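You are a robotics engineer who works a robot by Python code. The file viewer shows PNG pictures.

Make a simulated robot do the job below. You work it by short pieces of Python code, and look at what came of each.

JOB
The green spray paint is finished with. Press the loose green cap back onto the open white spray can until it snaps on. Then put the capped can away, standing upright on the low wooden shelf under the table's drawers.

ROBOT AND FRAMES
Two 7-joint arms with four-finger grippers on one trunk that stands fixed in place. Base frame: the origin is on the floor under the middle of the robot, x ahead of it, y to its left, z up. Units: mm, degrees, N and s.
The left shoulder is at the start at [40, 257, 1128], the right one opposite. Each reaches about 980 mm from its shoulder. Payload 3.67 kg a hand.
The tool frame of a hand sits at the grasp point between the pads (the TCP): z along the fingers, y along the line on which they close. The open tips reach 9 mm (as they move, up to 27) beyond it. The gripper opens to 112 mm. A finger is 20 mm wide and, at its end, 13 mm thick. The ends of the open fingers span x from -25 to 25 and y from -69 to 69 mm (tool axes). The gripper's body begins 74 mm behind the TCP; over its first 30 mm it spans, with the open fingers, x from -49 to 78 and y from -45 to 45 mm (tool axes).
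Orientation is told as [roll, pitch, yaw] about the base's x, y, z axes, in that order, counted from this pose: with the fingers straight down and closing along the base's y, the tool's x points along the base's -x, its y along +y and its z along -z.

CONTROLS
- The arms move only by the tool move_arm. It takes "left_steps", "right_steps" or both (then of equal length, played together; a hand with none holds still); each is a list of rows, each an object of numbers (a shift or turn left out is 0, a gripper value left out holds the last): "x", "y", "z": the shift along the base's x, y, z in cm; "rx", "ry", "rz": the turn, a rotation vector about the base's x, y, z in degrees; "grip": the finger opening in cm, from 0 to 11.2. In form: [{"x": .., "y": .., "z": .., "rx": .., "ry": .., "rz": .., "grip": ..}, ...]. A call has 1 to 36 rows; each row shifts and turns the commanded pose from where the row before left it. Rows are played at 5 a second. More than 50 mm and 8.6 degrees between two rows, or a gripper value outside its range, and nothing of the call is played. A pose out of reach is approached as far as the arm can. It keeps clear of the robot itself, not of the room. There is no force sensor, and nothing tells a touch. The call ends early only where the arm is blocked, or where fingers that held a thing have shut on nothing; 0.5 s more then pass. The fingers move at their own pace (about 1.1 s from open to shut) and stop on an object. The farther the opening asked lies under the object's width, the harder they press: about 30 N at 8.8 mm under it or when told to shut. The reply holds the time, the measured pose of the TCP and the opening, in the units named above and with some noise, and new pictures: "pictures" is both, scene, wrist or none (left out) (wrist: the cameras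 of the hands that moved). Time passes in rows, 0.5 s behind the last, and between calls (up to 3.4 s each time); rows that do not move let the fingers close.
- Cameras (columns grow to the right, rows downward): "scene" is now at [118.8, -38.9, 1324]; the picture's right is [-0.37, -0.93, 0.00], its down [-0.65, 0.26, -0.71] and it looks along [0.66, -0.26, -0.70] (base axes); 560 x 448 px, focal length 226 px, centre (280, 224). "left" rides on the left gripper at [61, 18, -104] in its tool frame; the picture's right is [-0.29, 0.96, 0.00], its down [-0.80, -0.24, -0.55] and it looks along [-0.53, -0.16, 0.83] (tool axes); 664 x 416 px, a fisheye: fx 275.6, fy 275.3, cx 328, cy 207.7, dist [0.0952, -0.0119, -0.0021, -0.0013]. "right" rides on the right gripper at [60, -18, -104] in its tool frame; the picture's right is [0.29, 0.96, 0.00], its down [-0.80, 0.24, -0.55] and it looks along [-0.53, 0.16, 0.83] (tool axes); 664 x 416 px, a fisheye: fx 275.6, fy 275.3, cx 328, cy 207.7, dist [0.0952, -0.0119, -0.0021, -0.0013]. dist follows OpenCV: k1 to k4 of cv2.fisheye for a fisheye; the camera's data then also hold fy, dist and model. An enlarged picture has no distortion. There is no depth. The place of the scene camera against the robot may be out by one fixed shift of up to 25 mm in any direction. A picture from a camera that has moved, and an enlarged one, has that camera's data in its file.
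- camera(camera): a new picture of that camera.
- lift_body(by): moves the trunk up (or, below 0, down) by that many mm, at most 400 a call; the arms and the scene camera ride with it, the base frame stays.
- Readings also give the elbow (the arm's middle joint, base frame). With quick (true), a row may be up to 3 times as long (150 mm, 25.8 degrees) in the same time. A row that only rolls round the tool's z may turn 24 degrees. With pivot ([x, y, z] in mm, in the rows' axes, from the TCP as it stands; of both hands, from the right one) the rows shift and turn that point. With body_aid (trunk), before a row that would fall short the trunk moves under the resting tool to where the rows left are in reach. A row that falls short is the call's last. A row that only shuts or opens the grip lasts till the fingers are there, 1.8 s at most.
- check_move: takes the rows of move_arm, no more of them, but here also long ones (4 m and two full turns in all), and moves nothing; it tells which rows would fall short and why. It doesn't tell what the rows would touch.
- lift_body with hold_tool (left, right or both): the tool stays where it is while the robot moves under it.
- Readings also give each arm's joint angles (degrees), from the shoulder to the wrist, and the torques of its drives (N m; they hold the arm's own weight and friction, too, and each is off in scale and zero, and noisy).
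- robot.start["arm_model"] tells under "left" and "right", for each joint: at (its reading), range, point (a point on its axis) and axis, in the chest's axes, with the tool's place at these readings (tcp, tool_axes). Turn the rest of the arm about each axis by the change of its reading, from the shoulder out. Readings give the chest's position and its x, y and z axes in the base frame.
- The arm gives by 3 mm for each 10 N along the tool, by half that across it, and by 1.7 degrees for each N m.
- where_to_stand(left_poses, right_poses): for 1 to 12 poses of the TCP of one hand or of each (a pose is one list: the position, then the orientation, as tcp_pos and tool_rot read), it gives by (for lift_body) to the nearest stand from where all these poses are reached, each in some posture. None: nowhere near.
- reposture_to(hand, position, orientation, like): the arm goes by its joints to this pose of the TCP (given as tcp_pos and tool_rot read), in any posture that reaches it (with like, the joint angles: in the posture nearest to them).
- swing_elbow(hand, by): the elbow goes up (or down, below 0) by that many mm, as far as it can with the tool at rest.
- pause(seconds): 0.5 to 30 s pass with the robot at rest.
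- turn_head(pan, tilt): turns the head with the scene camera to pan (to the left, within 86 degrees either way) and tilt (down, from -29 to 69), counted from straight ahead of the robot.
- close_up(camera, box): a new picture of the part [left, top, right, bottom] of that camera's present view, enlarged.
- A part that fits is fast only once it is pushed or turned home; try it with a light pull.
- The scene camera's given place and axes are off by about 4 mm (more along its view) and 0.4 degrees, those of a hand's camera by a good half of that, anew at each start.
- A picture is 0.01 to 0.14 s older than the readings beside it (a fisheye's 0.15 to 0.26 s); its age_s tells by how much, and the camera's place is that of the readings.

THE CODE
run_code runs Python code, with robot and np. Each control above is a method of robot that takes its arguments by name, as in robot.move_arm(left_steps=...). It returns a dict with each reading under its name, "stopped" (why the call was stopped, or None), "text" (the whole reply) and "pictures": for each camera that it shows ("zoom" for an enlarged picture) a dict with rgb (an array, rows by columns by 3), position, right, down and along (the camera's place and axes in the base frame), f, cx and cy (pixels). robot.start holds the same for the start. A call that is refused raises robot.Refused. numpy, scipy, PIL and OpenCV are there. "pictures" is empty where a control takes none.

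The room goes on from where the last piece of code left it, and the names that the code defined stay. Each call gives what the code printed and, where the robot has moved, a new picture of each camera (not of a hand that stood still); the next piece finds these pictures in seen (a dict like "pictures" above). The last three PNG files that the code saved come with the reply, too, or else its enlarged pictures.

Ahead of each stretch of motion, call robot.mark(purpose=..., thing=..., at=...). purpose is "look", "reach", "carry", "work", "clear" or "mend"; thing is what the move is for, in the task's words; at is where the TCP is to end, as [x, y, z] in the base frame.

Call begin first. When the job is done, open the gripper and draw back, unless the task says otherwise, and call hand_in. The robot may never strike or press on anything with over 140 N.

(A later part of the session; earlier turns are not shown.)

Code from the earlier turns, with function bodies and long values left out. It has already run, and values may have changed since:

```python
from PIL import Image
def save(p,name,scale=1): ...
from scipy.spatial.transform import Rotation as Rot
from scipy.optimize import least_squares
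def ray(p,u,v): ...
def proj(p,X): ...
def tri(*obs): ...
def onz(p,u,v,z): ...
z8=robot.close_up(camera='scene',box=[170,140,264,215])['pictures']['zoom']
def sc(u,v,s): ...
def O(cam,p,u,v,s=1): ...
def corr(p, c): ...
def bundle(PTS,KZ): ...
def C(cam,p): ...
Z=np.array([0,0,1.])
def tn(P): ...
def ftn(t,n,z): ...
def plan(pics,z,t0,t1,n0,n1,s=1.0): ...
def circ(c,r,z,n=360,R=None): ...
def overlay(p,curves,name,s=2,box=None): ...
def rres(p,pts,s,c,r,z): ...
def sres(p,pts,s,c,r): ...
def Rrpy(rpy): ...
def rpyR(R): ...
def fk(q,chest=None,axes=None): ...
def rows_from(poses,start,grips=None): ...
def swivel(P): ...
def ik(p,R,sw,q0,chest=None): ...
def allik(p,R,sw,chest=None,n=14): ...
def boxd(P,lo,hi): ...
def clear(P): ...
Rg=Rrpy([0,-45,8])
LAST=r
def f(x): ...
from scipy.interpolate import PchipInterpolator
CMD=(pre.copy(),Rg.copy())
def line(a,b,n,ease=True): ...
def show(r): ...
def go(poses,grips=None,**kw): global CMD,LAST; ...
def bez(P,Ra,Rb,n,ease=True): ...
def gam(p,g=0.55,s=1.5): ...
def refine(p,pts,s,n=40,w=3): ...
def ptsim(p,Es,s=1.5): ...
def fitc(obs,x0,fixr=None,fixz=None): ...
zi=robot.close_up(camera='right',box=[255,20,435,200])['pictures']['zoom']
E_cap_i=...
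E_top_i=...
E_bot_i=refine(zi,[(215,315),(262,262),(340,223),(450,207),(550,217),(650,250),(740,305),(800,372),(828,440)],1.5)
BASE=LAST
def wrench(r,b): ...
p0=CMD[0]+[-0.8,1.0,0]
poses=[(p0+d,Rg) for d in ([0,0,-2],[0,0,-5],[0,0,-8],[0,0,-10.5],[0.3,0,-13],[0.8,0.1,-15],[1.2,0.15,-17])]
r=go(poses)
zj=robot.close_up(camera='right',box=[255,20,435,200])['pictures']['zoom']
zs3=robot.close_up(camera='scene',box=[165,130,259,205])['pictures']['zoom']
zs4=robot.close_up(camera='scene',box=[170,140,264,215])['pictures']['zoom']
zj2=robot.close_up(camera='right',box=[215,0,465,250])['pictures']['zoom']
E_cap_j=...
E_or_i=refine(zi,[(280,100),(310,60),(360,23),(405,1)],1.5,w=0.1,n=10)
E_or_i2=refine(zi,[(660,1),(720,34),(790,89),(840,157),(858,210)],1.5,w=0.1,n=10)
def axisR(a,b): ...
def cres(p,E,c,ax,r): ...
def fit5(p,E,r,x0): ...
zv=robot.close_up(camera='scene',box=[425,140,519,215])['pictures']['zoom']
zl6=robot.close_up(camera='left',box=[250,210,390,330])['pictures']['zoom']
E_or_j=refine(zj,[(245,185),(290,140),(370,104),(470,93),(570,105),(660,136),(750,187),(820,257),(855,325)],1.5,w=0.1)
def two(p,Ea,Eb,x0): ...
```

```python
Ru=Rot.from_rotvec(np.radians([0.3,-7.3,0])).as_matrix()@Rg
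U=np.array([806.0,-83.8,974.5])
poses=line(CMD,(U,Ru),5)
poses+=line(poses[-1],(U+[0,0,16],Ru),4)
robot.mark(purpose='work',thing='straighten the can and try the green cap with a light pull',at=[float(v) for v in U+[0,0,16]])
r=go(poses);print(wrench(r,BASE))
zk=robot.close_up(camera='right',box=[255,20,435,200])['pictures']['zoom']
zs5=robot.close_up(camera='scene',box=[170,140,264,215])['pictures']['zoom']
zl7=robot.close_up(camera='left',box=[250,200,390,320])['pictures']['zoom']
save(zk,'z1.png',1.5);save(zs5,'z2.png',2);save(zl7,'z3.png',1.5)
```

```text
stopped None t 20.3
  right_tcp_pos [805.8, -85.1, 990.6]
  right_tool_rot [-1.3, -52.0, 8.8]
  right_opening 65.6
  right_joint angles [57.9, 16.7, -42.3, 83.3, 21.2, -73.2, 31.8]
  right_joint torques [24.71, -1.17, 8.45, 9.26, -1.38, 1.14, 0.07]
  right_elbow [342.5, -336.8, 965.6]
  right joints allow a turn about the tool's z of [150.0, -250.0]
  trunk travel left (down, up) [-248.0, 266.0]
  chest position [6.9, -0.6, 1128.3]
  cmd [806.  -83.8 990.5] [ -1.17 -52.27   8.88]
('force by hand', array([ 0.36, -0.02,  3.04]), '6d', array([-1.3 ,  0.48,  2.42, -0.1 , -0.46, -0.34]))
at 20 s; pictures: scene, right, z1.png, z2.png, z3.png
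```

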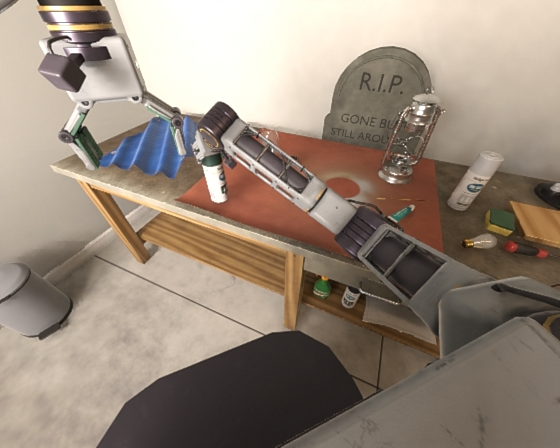

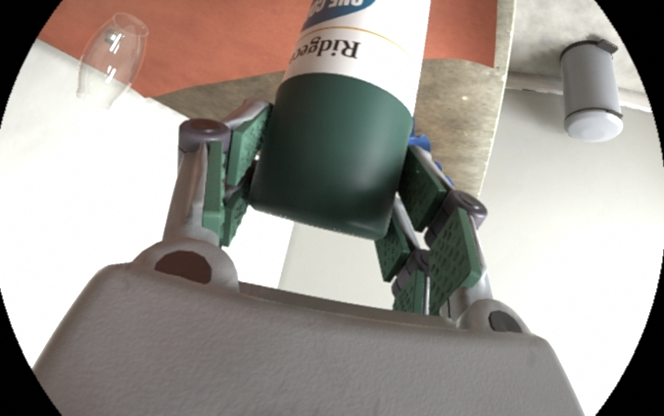

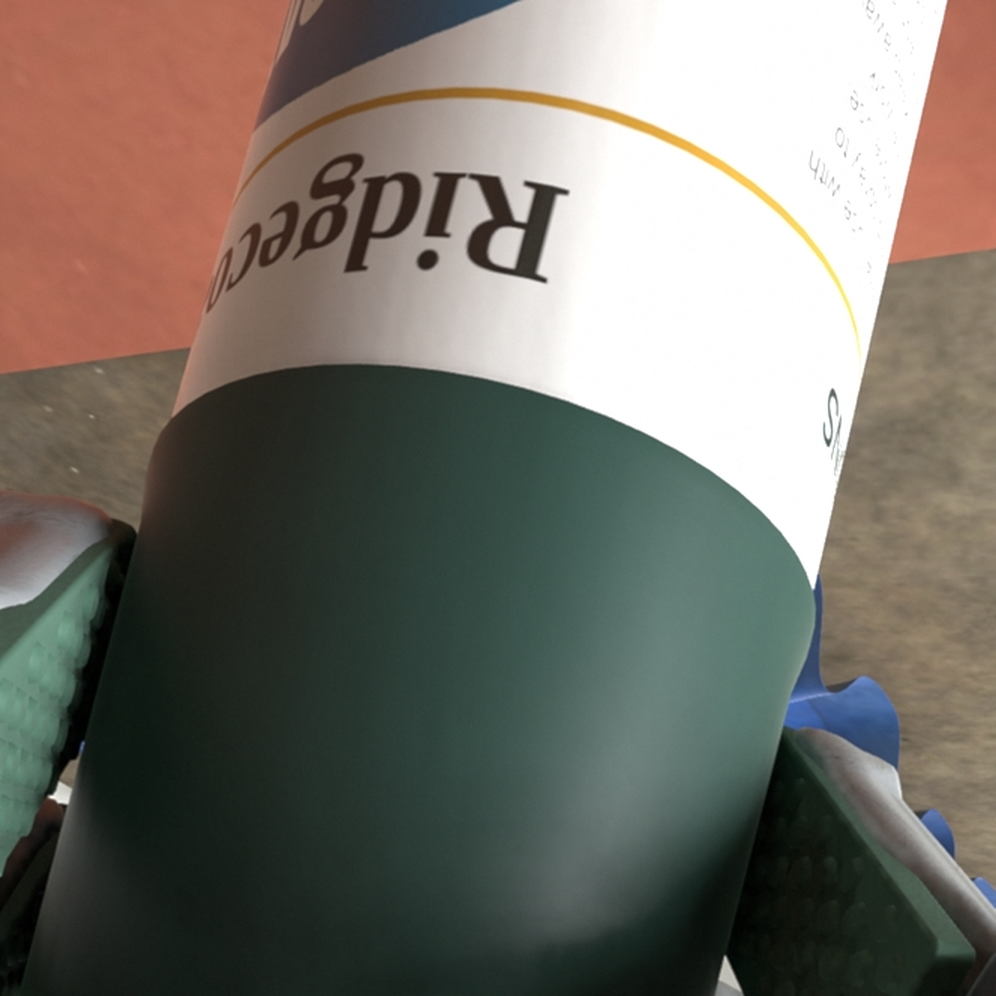

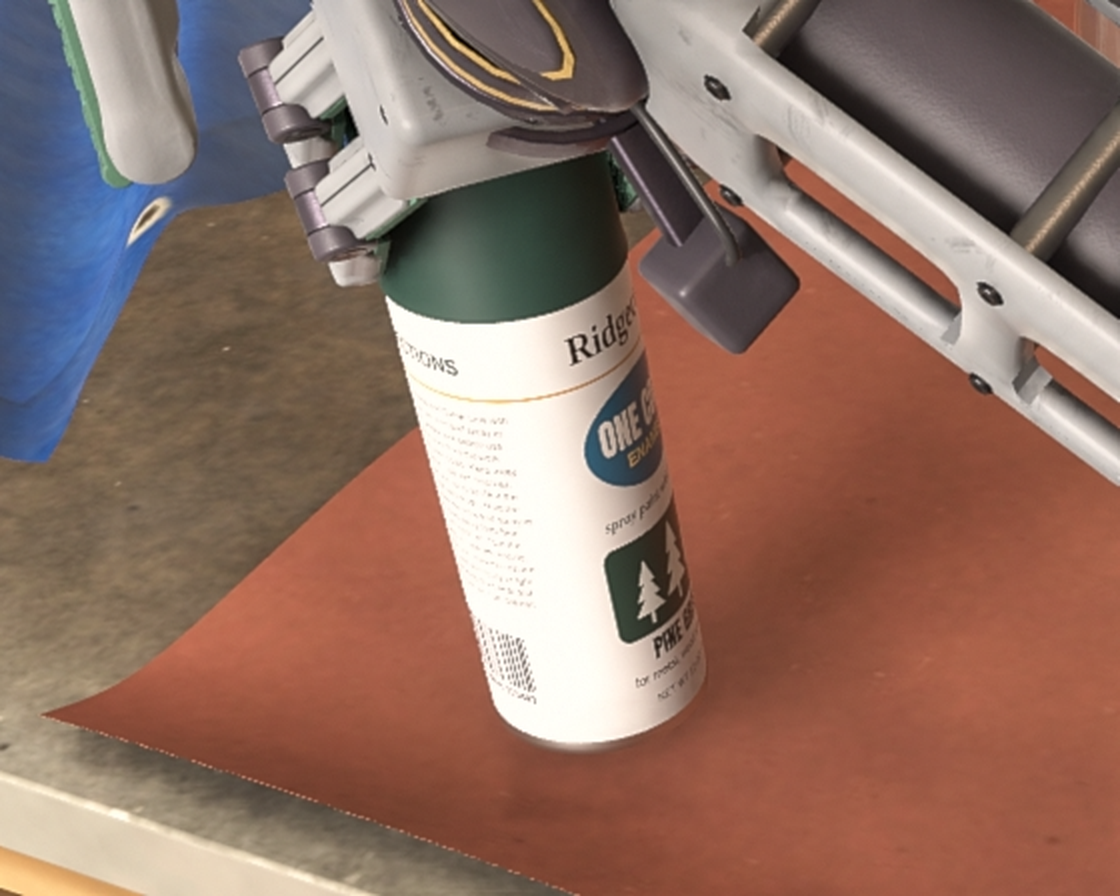

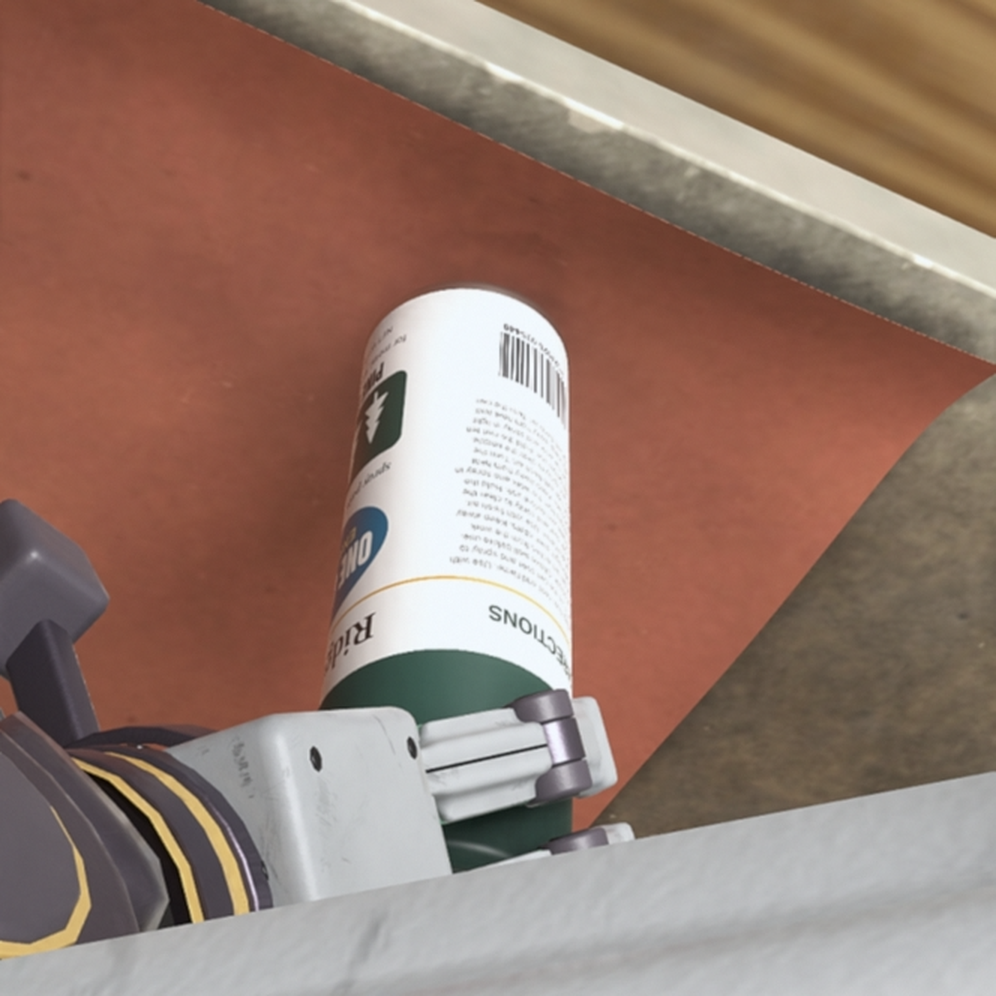

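```python
E_cap_k=refine(zk,[(150,465),(175,418),(240,380),(350,364),(450,372),(550,394),(650,434),(730,483),(790,545),(815,615)],1.5)
xk,_=two(C('right',zk),E_or_j,E_cap_k,[814,-85,920,0,0,24,33.7]);print('now',xk, np.abs(E_cap_k-E_cap_j).mean())
# depth of the caps, both in the scene camera
def depth(p,eo,ec,x0):
    Eo=np.array([sc(u,v,2) for u,v in eo]);Ec=np.array([sc(u,v,2) for u,v in ec])
    s=least_squares(lambda x:cres(p,Eo,np.r_[x[:2],x0[2]],Z,33)+cres(p,Ec,np.r_[x[:2],x0[2]+x[2]],Z,33.7),[x0[0],x0[1],24]);return s.x,np.std(s.fun)
print('silver',depth(C('scene',zv),[(478,430),(520,467),(580,497),(640,511),(700,513),(730,508)],[(522,348),(560,385),(620,418),(690,436),(750,439),(790,432)],[420,-900,903]))
print('green',depth(C('scene',zs5),[(412,384),(450,398),(500,402),(550,395),(600,378),(635,356)],[(388,297),(425,317),(480,323),(540,316),(595,294),(625,267)],[814,-84,921]))
Rb=Rrpy([0,-65,10])
B=np.array([xk[0]-4,xk[1]-0.3,880.])
print(robot.check_move(right_steps=rows_from([(U,Ru),(B,Rb),(B+[0,0,30],Rb),(ftn(400,450,900),Rrpy([0,-65,10])),(ftn(350,450,760),Rrpy([0,-65,5]))],CMD))['text'])
```

```text
now [813.27 -86.87 925.11   0.17  -0.33  24.16  33.74] 0.05945287104495271
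silver (array([ 447.66, -858.05,   24.51]), np.float64(12.421095890912875))
green (array([822.85, -85.33,  25.08]), np.float64(0.8352250763150639))
every row is in reach
at 20 s; pictures: scene
```

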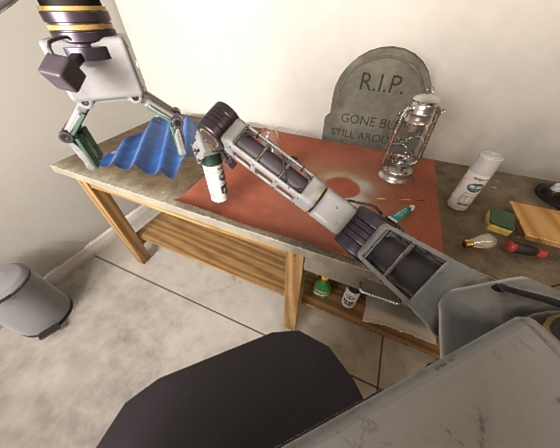

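```python
g=onz(C('scene',zv),*sc(615,440,2),903)
print('silver',depth(C('scene',zv),[(478,430),(520,467),(580,497),(640,511),(700,513),(730,508)],[(522,348),(560,385),(620,418),(690,436),(750,439),(790,432)],g))
D=CMD[0]+[0,0,-19.5]
robot.mark(purpose='carry',thing='stand the capped can on the table to take it by its body',at=[float(v) for v in D])
r=go(line(CMD,(D,Ru),5));print(wrench(r,BASE))
zk=robot.close_up(camera='right',box=[255,20,435,200])['pictures']['zoom']
E_cap_k=refine(zk,[(150,465),(175,418),(240,380),(350,364),(450,372),(550,394),(650,434),(730,483),(790,545),(815,615)],1.5)
xk,_=two(C('right',zk),E_or_j,E_cap_k,[814,-85,920,0,0,24,33.7]);print('now',xk, np.abs(E_cap_k-E_cap_j).mean())
zs5=robot.close_up(camera='scene',box=[170,140,264,215])['pictures']['zoom'];save(zs5,'z1.png',2)
```

```text
silver (array([ 472.3 , -902.49,   24.27]), np.float64(0.5209070372393259))
stopped None t 21.5
  right_tcp_pos [806.3, -84.2, 973.4]
  right_tool_rot [-1.3, -52.0, 8.8]
  right_opening 65.6
  right_joint angles [56.3, 16.9, -42.7, 83.2, 20.3, -71.6, 32.3]
  right_joint torques [24.61, -0.61, 8.5, 10.21, -1.64, 1.1, 0.11]
  right_elbow [336.5, -333.6, 957.9]
  right joints allow a turn about the tool's z of [150.0, -260.0]
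  trunk travel left (down, up) [-248.0, 266.0]
  chest position [7.0, -0.7, 1128.2]
  cmd [806.  -83.8 971. ] [ -1.17 -52.27   8.88]
('force by hand', array([-0.91, -0.86,  3.8 ]), '6d', array([-6.53, -1.34,  2.13,  0.04, -1.36, -0.38]))
now [812.42 -85.03 906.27   0.18  -0.36  24.15  33.73] 0.07919096094678188
at 21 s; pictures: scene, right, z1.png
```

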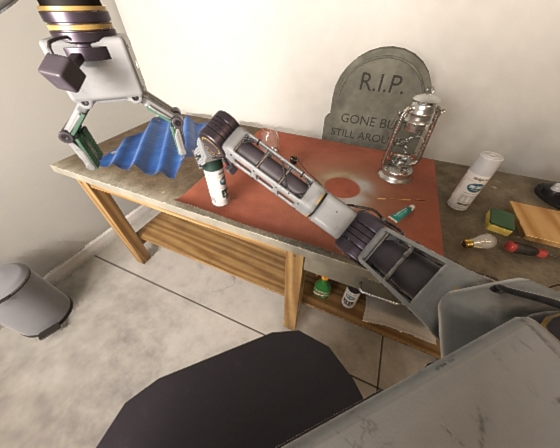

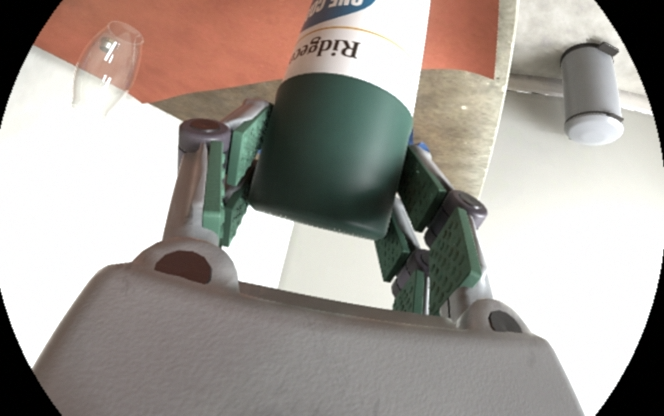

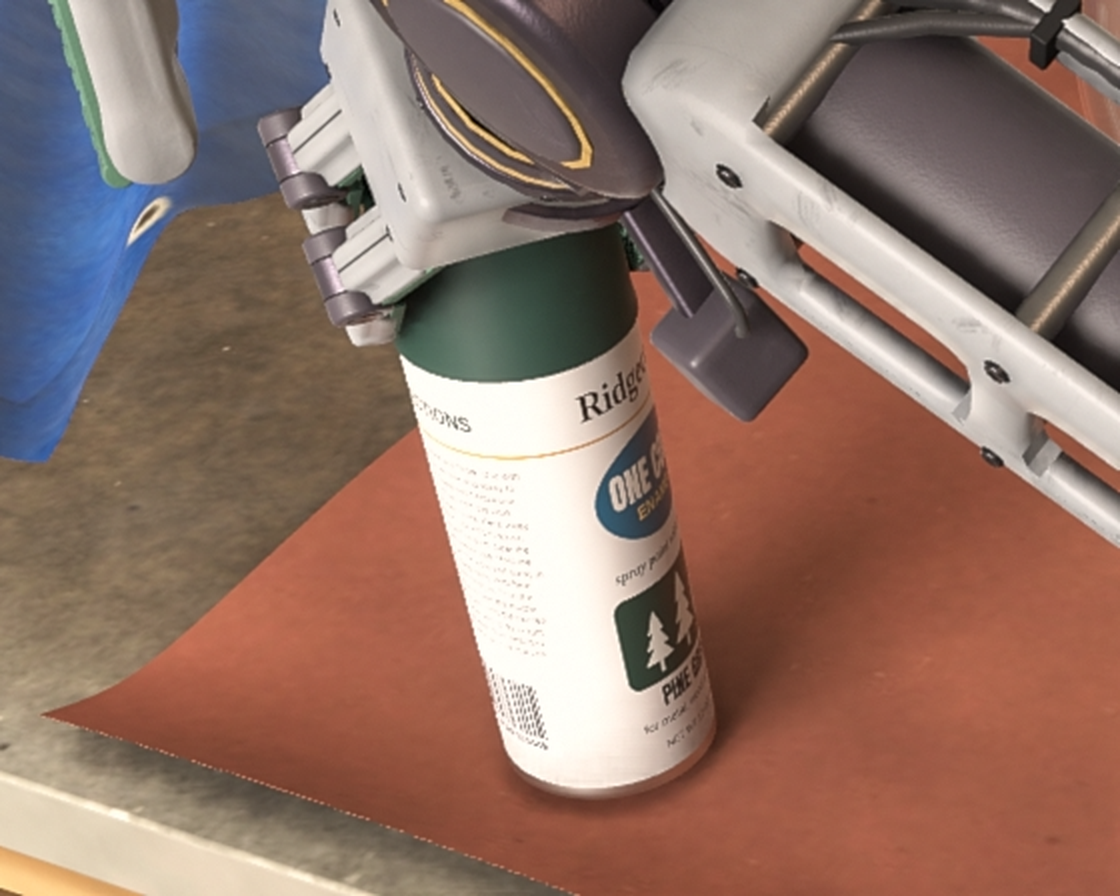

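```python
D=CMD[0]+[0,0,-2]
robot.mark(purpose='reach',thing='body of the capped spray can',at=[808.5,-84.5,880])
r=go([(D,Ru),(D,Ru)],{1:9.5})
zk=robot.close_up(camera='right',box=[255,20,435,200])['pictures']['zoom']
zs5=robot.close_up(camera='scene',box=[170,140,264,215])['pictures']['zoom'];save(zs5,'z1.png',2);save(zk,'z2.png',1.5)
```

```text
stopped None t 22.3
  right_tcp_pos [806.4, -84.1, 970.7]
  right_tool_rot [-1.3, -52.0, 8.7]
  right_opening 94.5
  right_joint angles [56.2, 16.8, -42.7, 82.8, 20.2, -71.3, 32.3]
  right_joint torques [21.77, -0.53, 7.11, 7.92, -0.95, 0.68, 0.06]
  right_elbow [335.9, -336.6, 958.9]
  right joints allow a turn about the tool's z of [150.0, -260.0]
  trunk travel left (down, up) [-248.0, 266.0]
  chest position [6.5, -0.6, 1128.3]
  cmd [806.  -83.8 969. ] [ -1.17 -52.27   8.88]
at 22 s; pictures: scene, right, z1.png, z2.png
```

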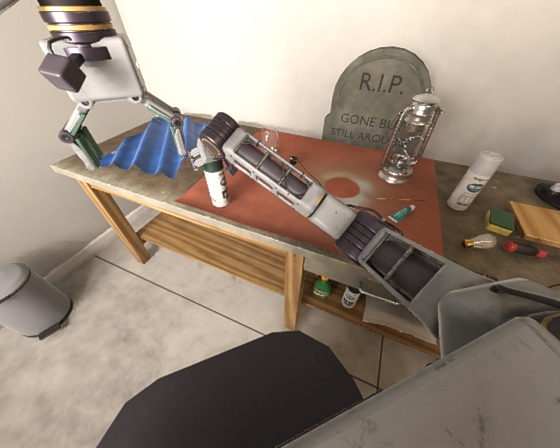

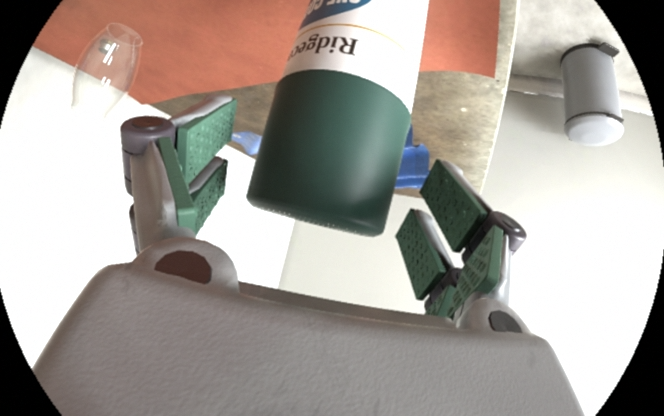

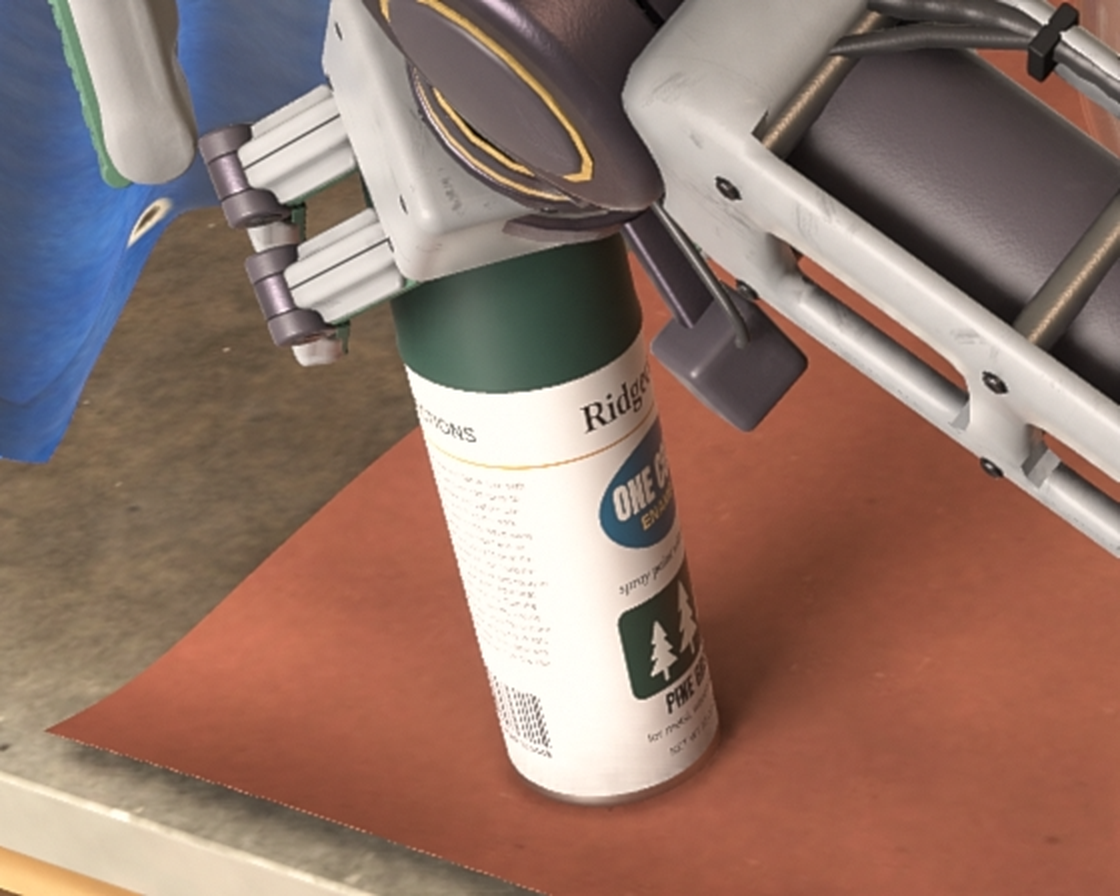

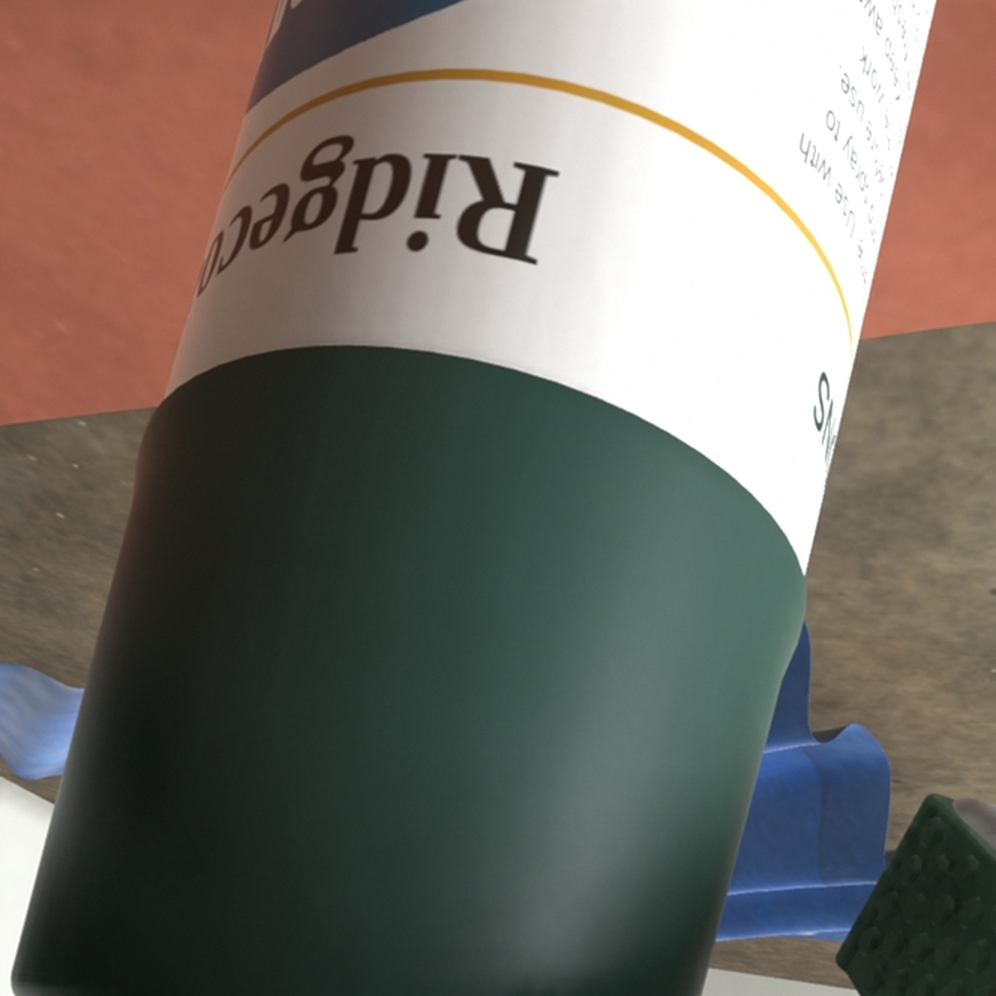

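```python
Rb=Rrpy([0,-66,9])
B=np.array([806.,-85.6,883.])
ps=line(CMD,(B,Rb),8);rs=line(CMD,(B,Rb),5)
poses=[(ps[i][0],rs[min(i,4)][1]) for i in range(8)]
robot.mark(purpose='reach',thing='body of the capped spray can',at=[float(v) for v in B])
r=go(poses+[poses[-1]]*2,{9:5.4})
GR=r
zs5=robot.close_up(camera='scene',box=[170,140,264,215])['pictures']['zoom'];save(zs5,'z1.png',2)
zm=robot.close_up(camera='right',box=[200,0,480,280])['pictures']['zoom'];save(zm,'z2.png',1.5)
```

```text
stopped None t 24.9
  right_tcp_pos [807.7, -85.4, 881.9]
  right_tool_rot [0.1, -66.1, 8.9]
  right_opening 65.6
  right_joint angles [43.5, 20.1, -44.7, 84.9, 3.8, -49.0, 41.9]
  right_joint torques [20.31, 0.76, 7.39, 9.36, -1.22, 0.67, 0.09]
  right_elbow [288.5, -355.2, 899.6]
  right joints allow a turn about the tool's z of [110.0, -300.0]
  trunk travel left (down, up) [-248.0, 266.0]
  chest position [6.8, -0.6, 1127.5]
  cmd [806.  -85.6 883. ] [  0. -66.   9.]
at 25 s; pictures: scene, right, z1.png, z2.png
```

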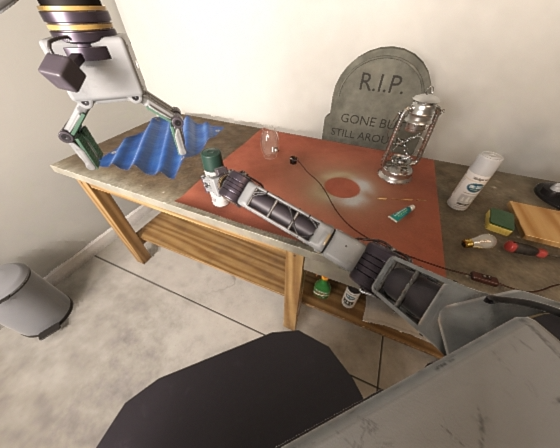

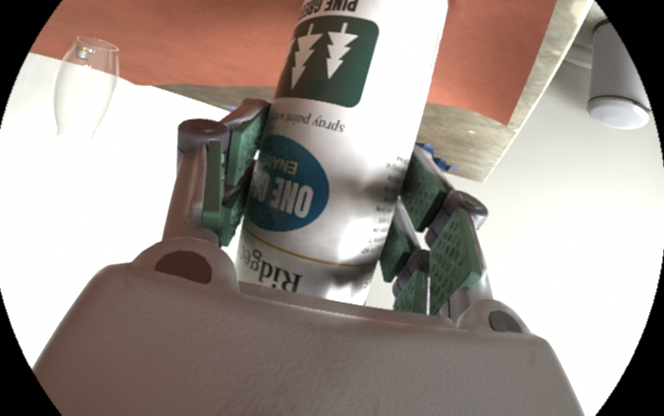

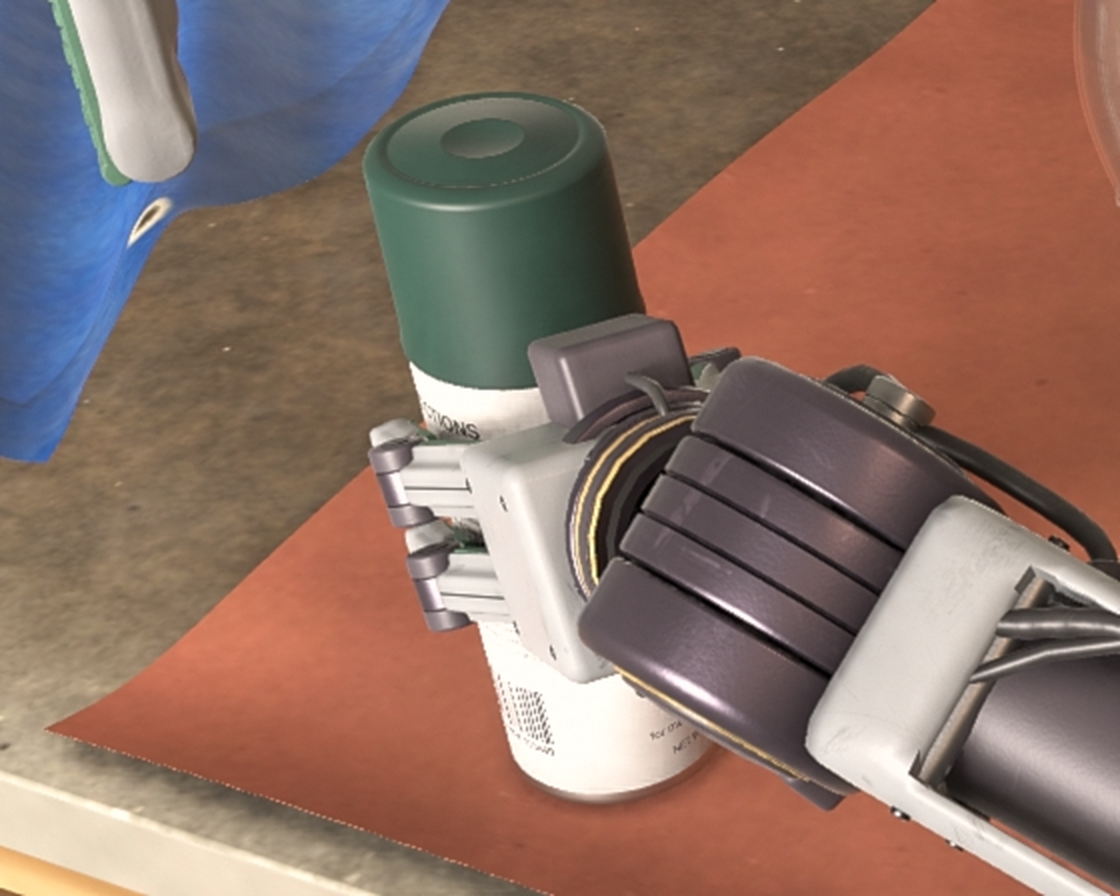

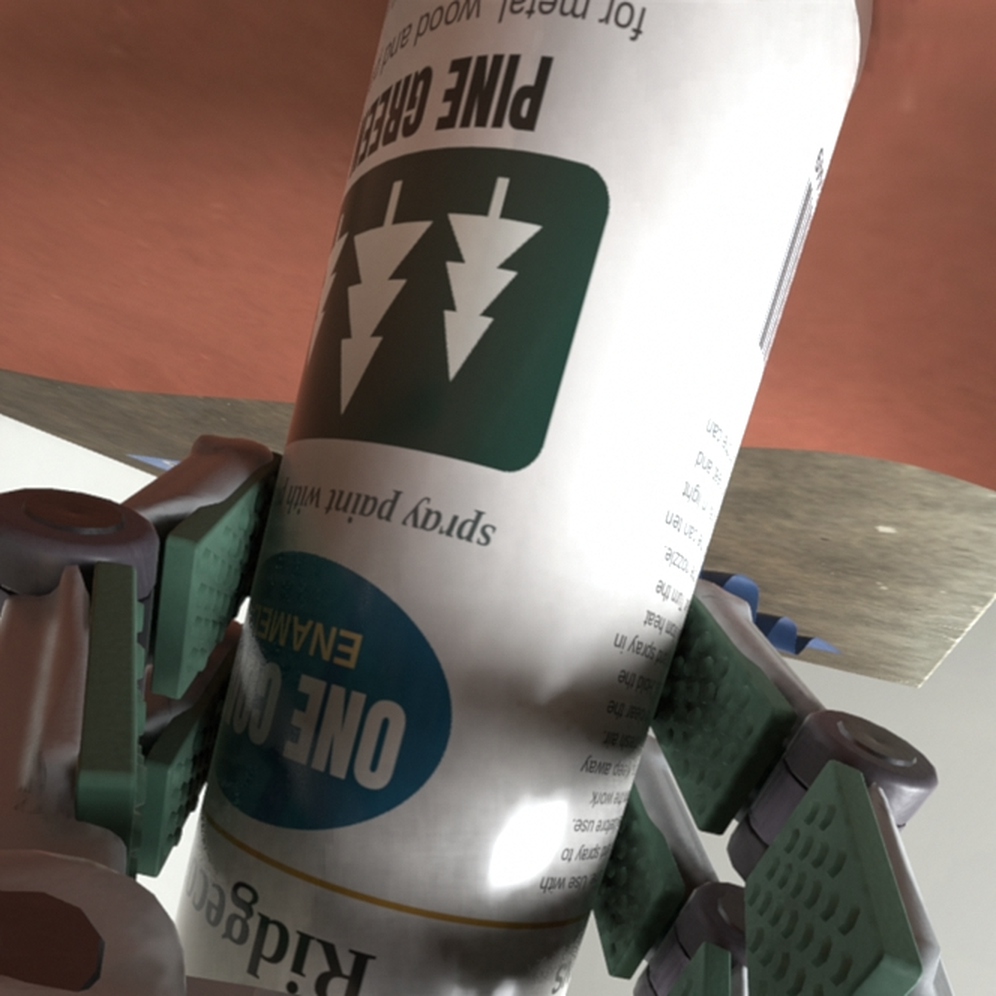

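```python
np.set_printoptions(precision=1)
qn=np.array(LAST['right_joint angles']);ch=np.array(LAST['chest position']);print('swivel',swivel(fk(qn,ch)[0]),tn(CMD[0]))
def spline(way,n):
    # way: (t,n,z,yaw) points; even speed with eased ends
    W=np.array(way,float);d=np.r_[0,np.cumsum(np.linalg.norm(np.diff(W[:,:3],axis=0),axis=1))]
    f=PchipInterpolator(d,W);ss=np.linspace(0,d[-1],600);Bp=f(ss)
    L=np.r_[0,np.cumsum(np.linalg.norm(np.diff(Bp[:,:3],axis=0),axis=1))]
    w=np.minimum(1,np.minimum(np.arange(1,n+1),np.arange(n,0,-1))/3.)
    out=[]
    for s in np.cumsum(w)/w.sum():
        v=f(np.interp(s*L[-1],L,ss));out.append((ftn(*v[:3]),Rrpy([0,-66,v[3]])))
    return out
t0=tn(CMD[0])
way=[[*t0,9],[t0[0]-4,t0[1]-10,912,9],[470,545,925,9],[420,462,895,8],[390,440,800,7],[350,440,690,5]]
poses1=spline(way,15)
for p,R in poses1:
    out=[]
    for sw in (30,45,60):
        q,c=ik(p,R,sw,qn,ch);P,_=fk(q,ch);out.append((tn(P[3]).round().tolist(),clear(P)[:2]))
    print(tn(p),out,q.round())
print(robot.check_move(right_steps=rows_from(poses1,CMD))['text'])
```

```text
swivel 43.10788186913899 [514.1 626.6 883. ]
[513.5 624.5 894. ] [([-25.0, 419.0, 871.0], [153, 153]), ([-42.0, 464.0, 906.0], [147, 147]), ([-51.0, 501.0, 952.0], [176, 176])] [ 54.  27. -61.  85.   9. -49.  55.]
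[509.3 614.8 913.1] [([-26.0, 420.0, 872.0], [152, 152]), ([-44.0, 467.0, 908.0], [148, 148]), ([-53.0, 505.0, 956.0], [179, 179])] [ 55.  28. -60.  88.  10. -52.  55.]
[493.9 586.1 921.4] [([-39.0, 415.0, 862.0], [151, 151]), ([-56.0, 466.0, 901.0], [143, 143]), ([-65.0, 506.0, 953.0], [175, 175])] [ 54.  30. -60.  95.   8. -56.  57.]
[477.  557.1 924.6] [([-53.0, 409.0, 852.0], [151, 151]), ([-69.0, 463.0, 894.0], [138, 138]), ([-77.0, 507.0, 948.0], [170, 170])] [ 52.  31. -61. 101.   7. -60.  59.]
[460.4 527.8 923.5] [([-67.0, 402.0, 843.0], [153, 153]), ([-81.0, 459.0, 886.0], [134, 134]), ([-87.0, 506.0, 943.0], [166, 166])] [ 51.  33. -62. 107.   5. -64.  61.]
[444.5 499.  916.3] [([-81.0, 394.0, 834.0], [157, 157]), ([-92.0, 455.0, 879.0], [131, 131]), ([-94.0, 503.0, 937.0], [160, 160])] [ 49.  33. -64. 112.   2. -67.  64.]
[428.3 472.2 903.8] [([-97.0, 387.0, 826.0], [162, 162]), ([-104.0, 450.0, 872.0], [130, 130]), ([-102.0, 500.0, 931.0], [155, 155])] [ 48.  34. -66. 115.  -1. -70.  67.]
[412.5 454.6 880.7] [([-118.0, 379.0, 819.0], [168, 168]), ([-120.0, 444.0, 864.0], [129, 129]), ([-113.0, 496.0, 923.0], [149, 149])] [ 45.  35. -68. 118.  -5. -72.  70.]
[403.3 445.7 849.5] [([-136.0, 372.0, 814.0], [173, 173]), ([-134.0, 438.0, 858.0], [130, 130]), ([-121.0, 491.0, 914.0], [143, 143])] [ 43.  36. -71. 117. -10. -71.  73.]
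[395.1 440.8 817.2] [([-152.0, 366.0, 811.0], [179, 179]), ([-146.0, 432.0, 853.0], [132, 132]), ([-130.0, 486.0, 907.0], [138, 138])] [ 41.  36. -73. 116. -14. -69.  77.]
[384.9 440.  785. ] [([-168.0, 360.0, 809.0], [184, 184]), ([-160.0, 426.0, 848.0], [134, 134]), ([-140.0, 480.0, 899.0], [133, 133])] [ 39.  37. -75. 114. -17. -68.  80.]
[373.7 440.  753.2] [([-182.0, 354.0, 807.0], [190, 190]), ([-172.0, 420.0, 844.0], [138, 138]), ([-149.0, 474.0, 892.0], [130, 130])] [ 36.  37. -76. 112. -21. -66.  83.]
[362.  440.  721.5] [([-195.0, 348.0, 806.0], [196, 196]), ([-182.0, 413.0, 841.0], [142, 142]), ([-158.0, 468.0, 886.0], [128, 128])] [ 34.  37. -78. 110. -25. -64.  87.]
[354.1 440.  700.5] [([-202.0, 344.0, 806.0], [200, 200]), ([-188.0, 409.0, 838.0], [145, 145]), ([-162.0, 463.0, 881.0], [127, 127])] [ 33.  37. -79. 108. -28. -64.  89.]
[350. 440. 690.] [([-205.0, 342.0, 805.0], [202, 202]), ([-191.0, 407.0, 837.0], [147, 147]), ([-164.0, 461.0, 879.0], [127, 127])] [ 32.  37. -79. 107. -29. -63.  90.]
every row is in reach
at 25 s; pictures: scene
```

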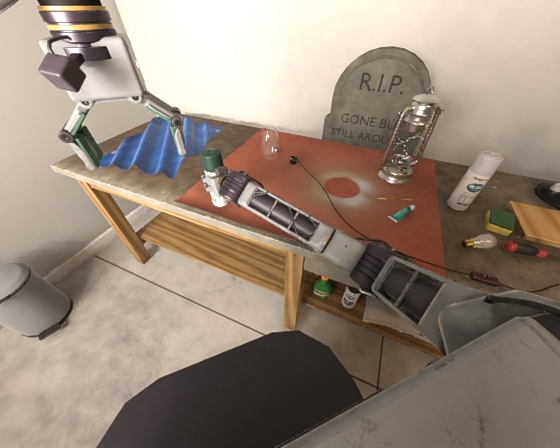

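```python
robot.mark(purpose='carry',thing='capped spray can to the low wooden shelf',at=[float(v) for v in poses1[-1][0]])
r=go(poses1)
P,_=fk(r['right_joint angles'],r['chest position']);print(swivel(P),tn(np.array(r['right_elbow'])),clear(P),tn(np.array(r['left_tcp_pos'])))
```

```text
stopped None t 28.9
  right_tcp_pos [560.1, -66.2, 690.2]
  right_tool_rot [0.5, -65.8, 4.8]
  right_opening 65.6
  right_joint angles [11.5, 29.8, -55.5, 107.4, -34.8, -54.2, 73.2]
  right_joint torques [12.33, -0.45, 5.98, 12.98, -2.38, 0.35, 0.04]
  right_elbow [118.5, -405.6, 820.2]
  right joints allow a turn about the tool's z of [70.0, -310.0]
  trunk travel left (down, up) [-248.0, 266.0]
  chest position [5.2, -0.4, 1127.7]
  cmd [558.1 -67.8 690. ] [ -0. -66.   5.]
37.64113802834102 [-200.2  372.1  820.2] [171, 171, 115] [ 389.3  326.4 1156. ]
at 29 s; pictures: scene, right
```

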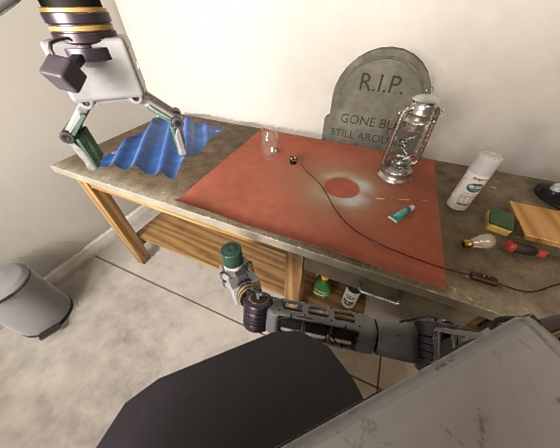

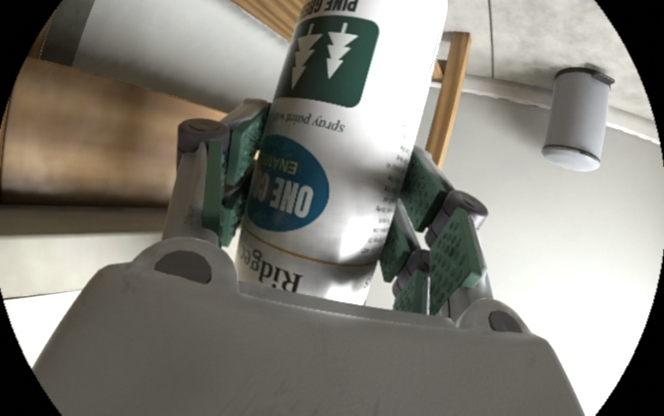

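```python
robot.mark(purpose='carry',thing='capped spray can to the low wooden shelf',at=[float(CMD[0][0]),float(CMD[0][1]),float(CMD[0][2]-245)])
r=robot.lift_body(by=-245);print(r['text'])
CMD=(CMD[0]+[0,0,-245],CMD[1]);LAST=r
```

```text
t: 32.5
left_tcp_pos: [505.3, 40.1, 912.0]
left_tool_rot: [0.1, 0.1, 0.0]
left_opening: 112.0
left_joint angles: [101.1, 24.1, -68.4, 92.1, 102.1, -115.3, 72.7]
left_joint torques: [24.34, 1.39, 7.71, -0.76, 0.0, 0.31, -0.09]
left_elbow: [365.9, 373.3, 958.5]
right_tcp_pos: [558.4, -66.6, 446.0]
right_tool_rot: [0.5, -65.8, 4.8]
right_opening: 65.6
right_joint angles: [11.6, 29.8, -55.5, 107.5, -34.7, -54.3, 73.1]
right_joint torques: [11.83, -0.65, 5.95, 13.04, -2.52, 0.48, 0.12]
right_elbow: [119.7, -406.9, 572.1]
trunk travel left (down, up): [-3.0, 511.0]
chest position: [3.9, 0.1, 882.1]
chest axes: [[1.0, 0.0, -0.0044], [0.0, 1.0, 0.0002], [0.0044, -0.0002, 1.0]]
head pan, tilt: [-21.7, 44.2]
at 32 s; pictures: scene, right, left
```

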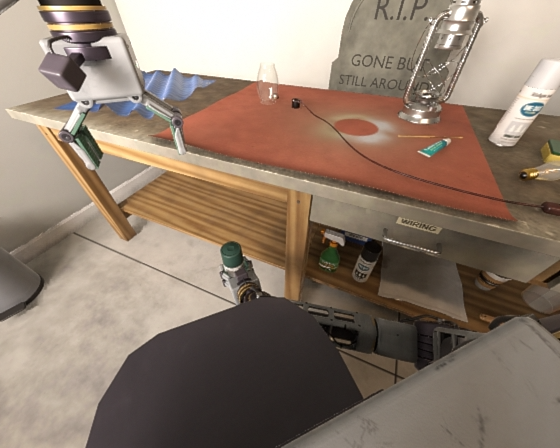

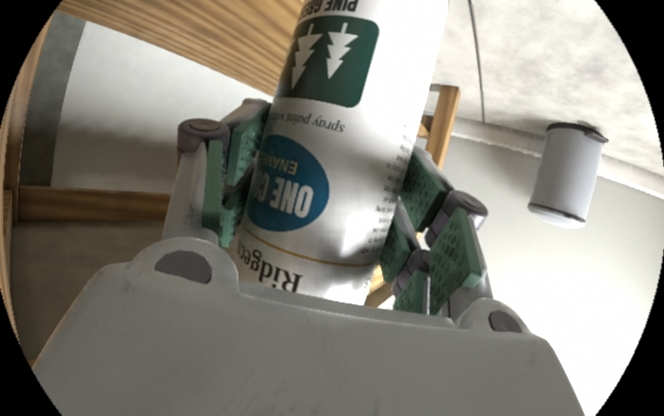

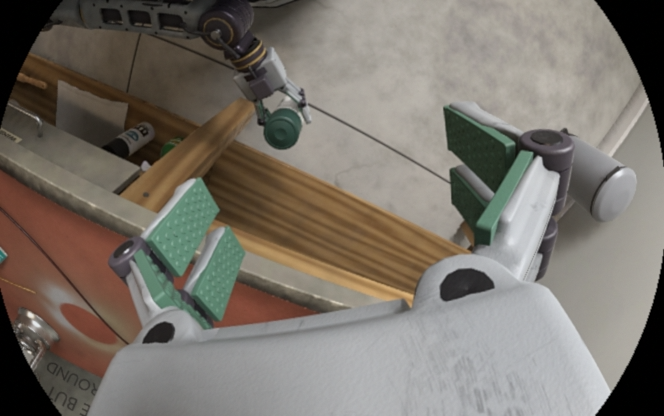

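```python
S1=dict(seen)
y1=robot.close_up(camera='scene',box=[295,215,415,311])['pictures']['zoom']
y2=robot.close_up(camera='scene',box=[430,235,560,339])['pictures']['zoom']
y3=robot.close_up(camera='scene',box=[360,230,490,334])['pictures']['zoom']
yl=robot.close_up(camera='left',box=[90,85,230,195])['pictures']['zoom']
yl2=robot.close_up(camera='left',box=[15,40,135,150])['pictures']['zoom']
save(y1,'z1.png',2);save(y2,'z2.png',2)
im=plan([C('scene',p) for p in (S1['scene'],y3,y1,y2)],220,-850,350,550,1100,1.2)
Image.fromarray(((im/255)**.7*255).astype(np.uint8)).save('z3.png')
```

```text
at 32 s; pictures: z1.png, z2.png, z3.png
```

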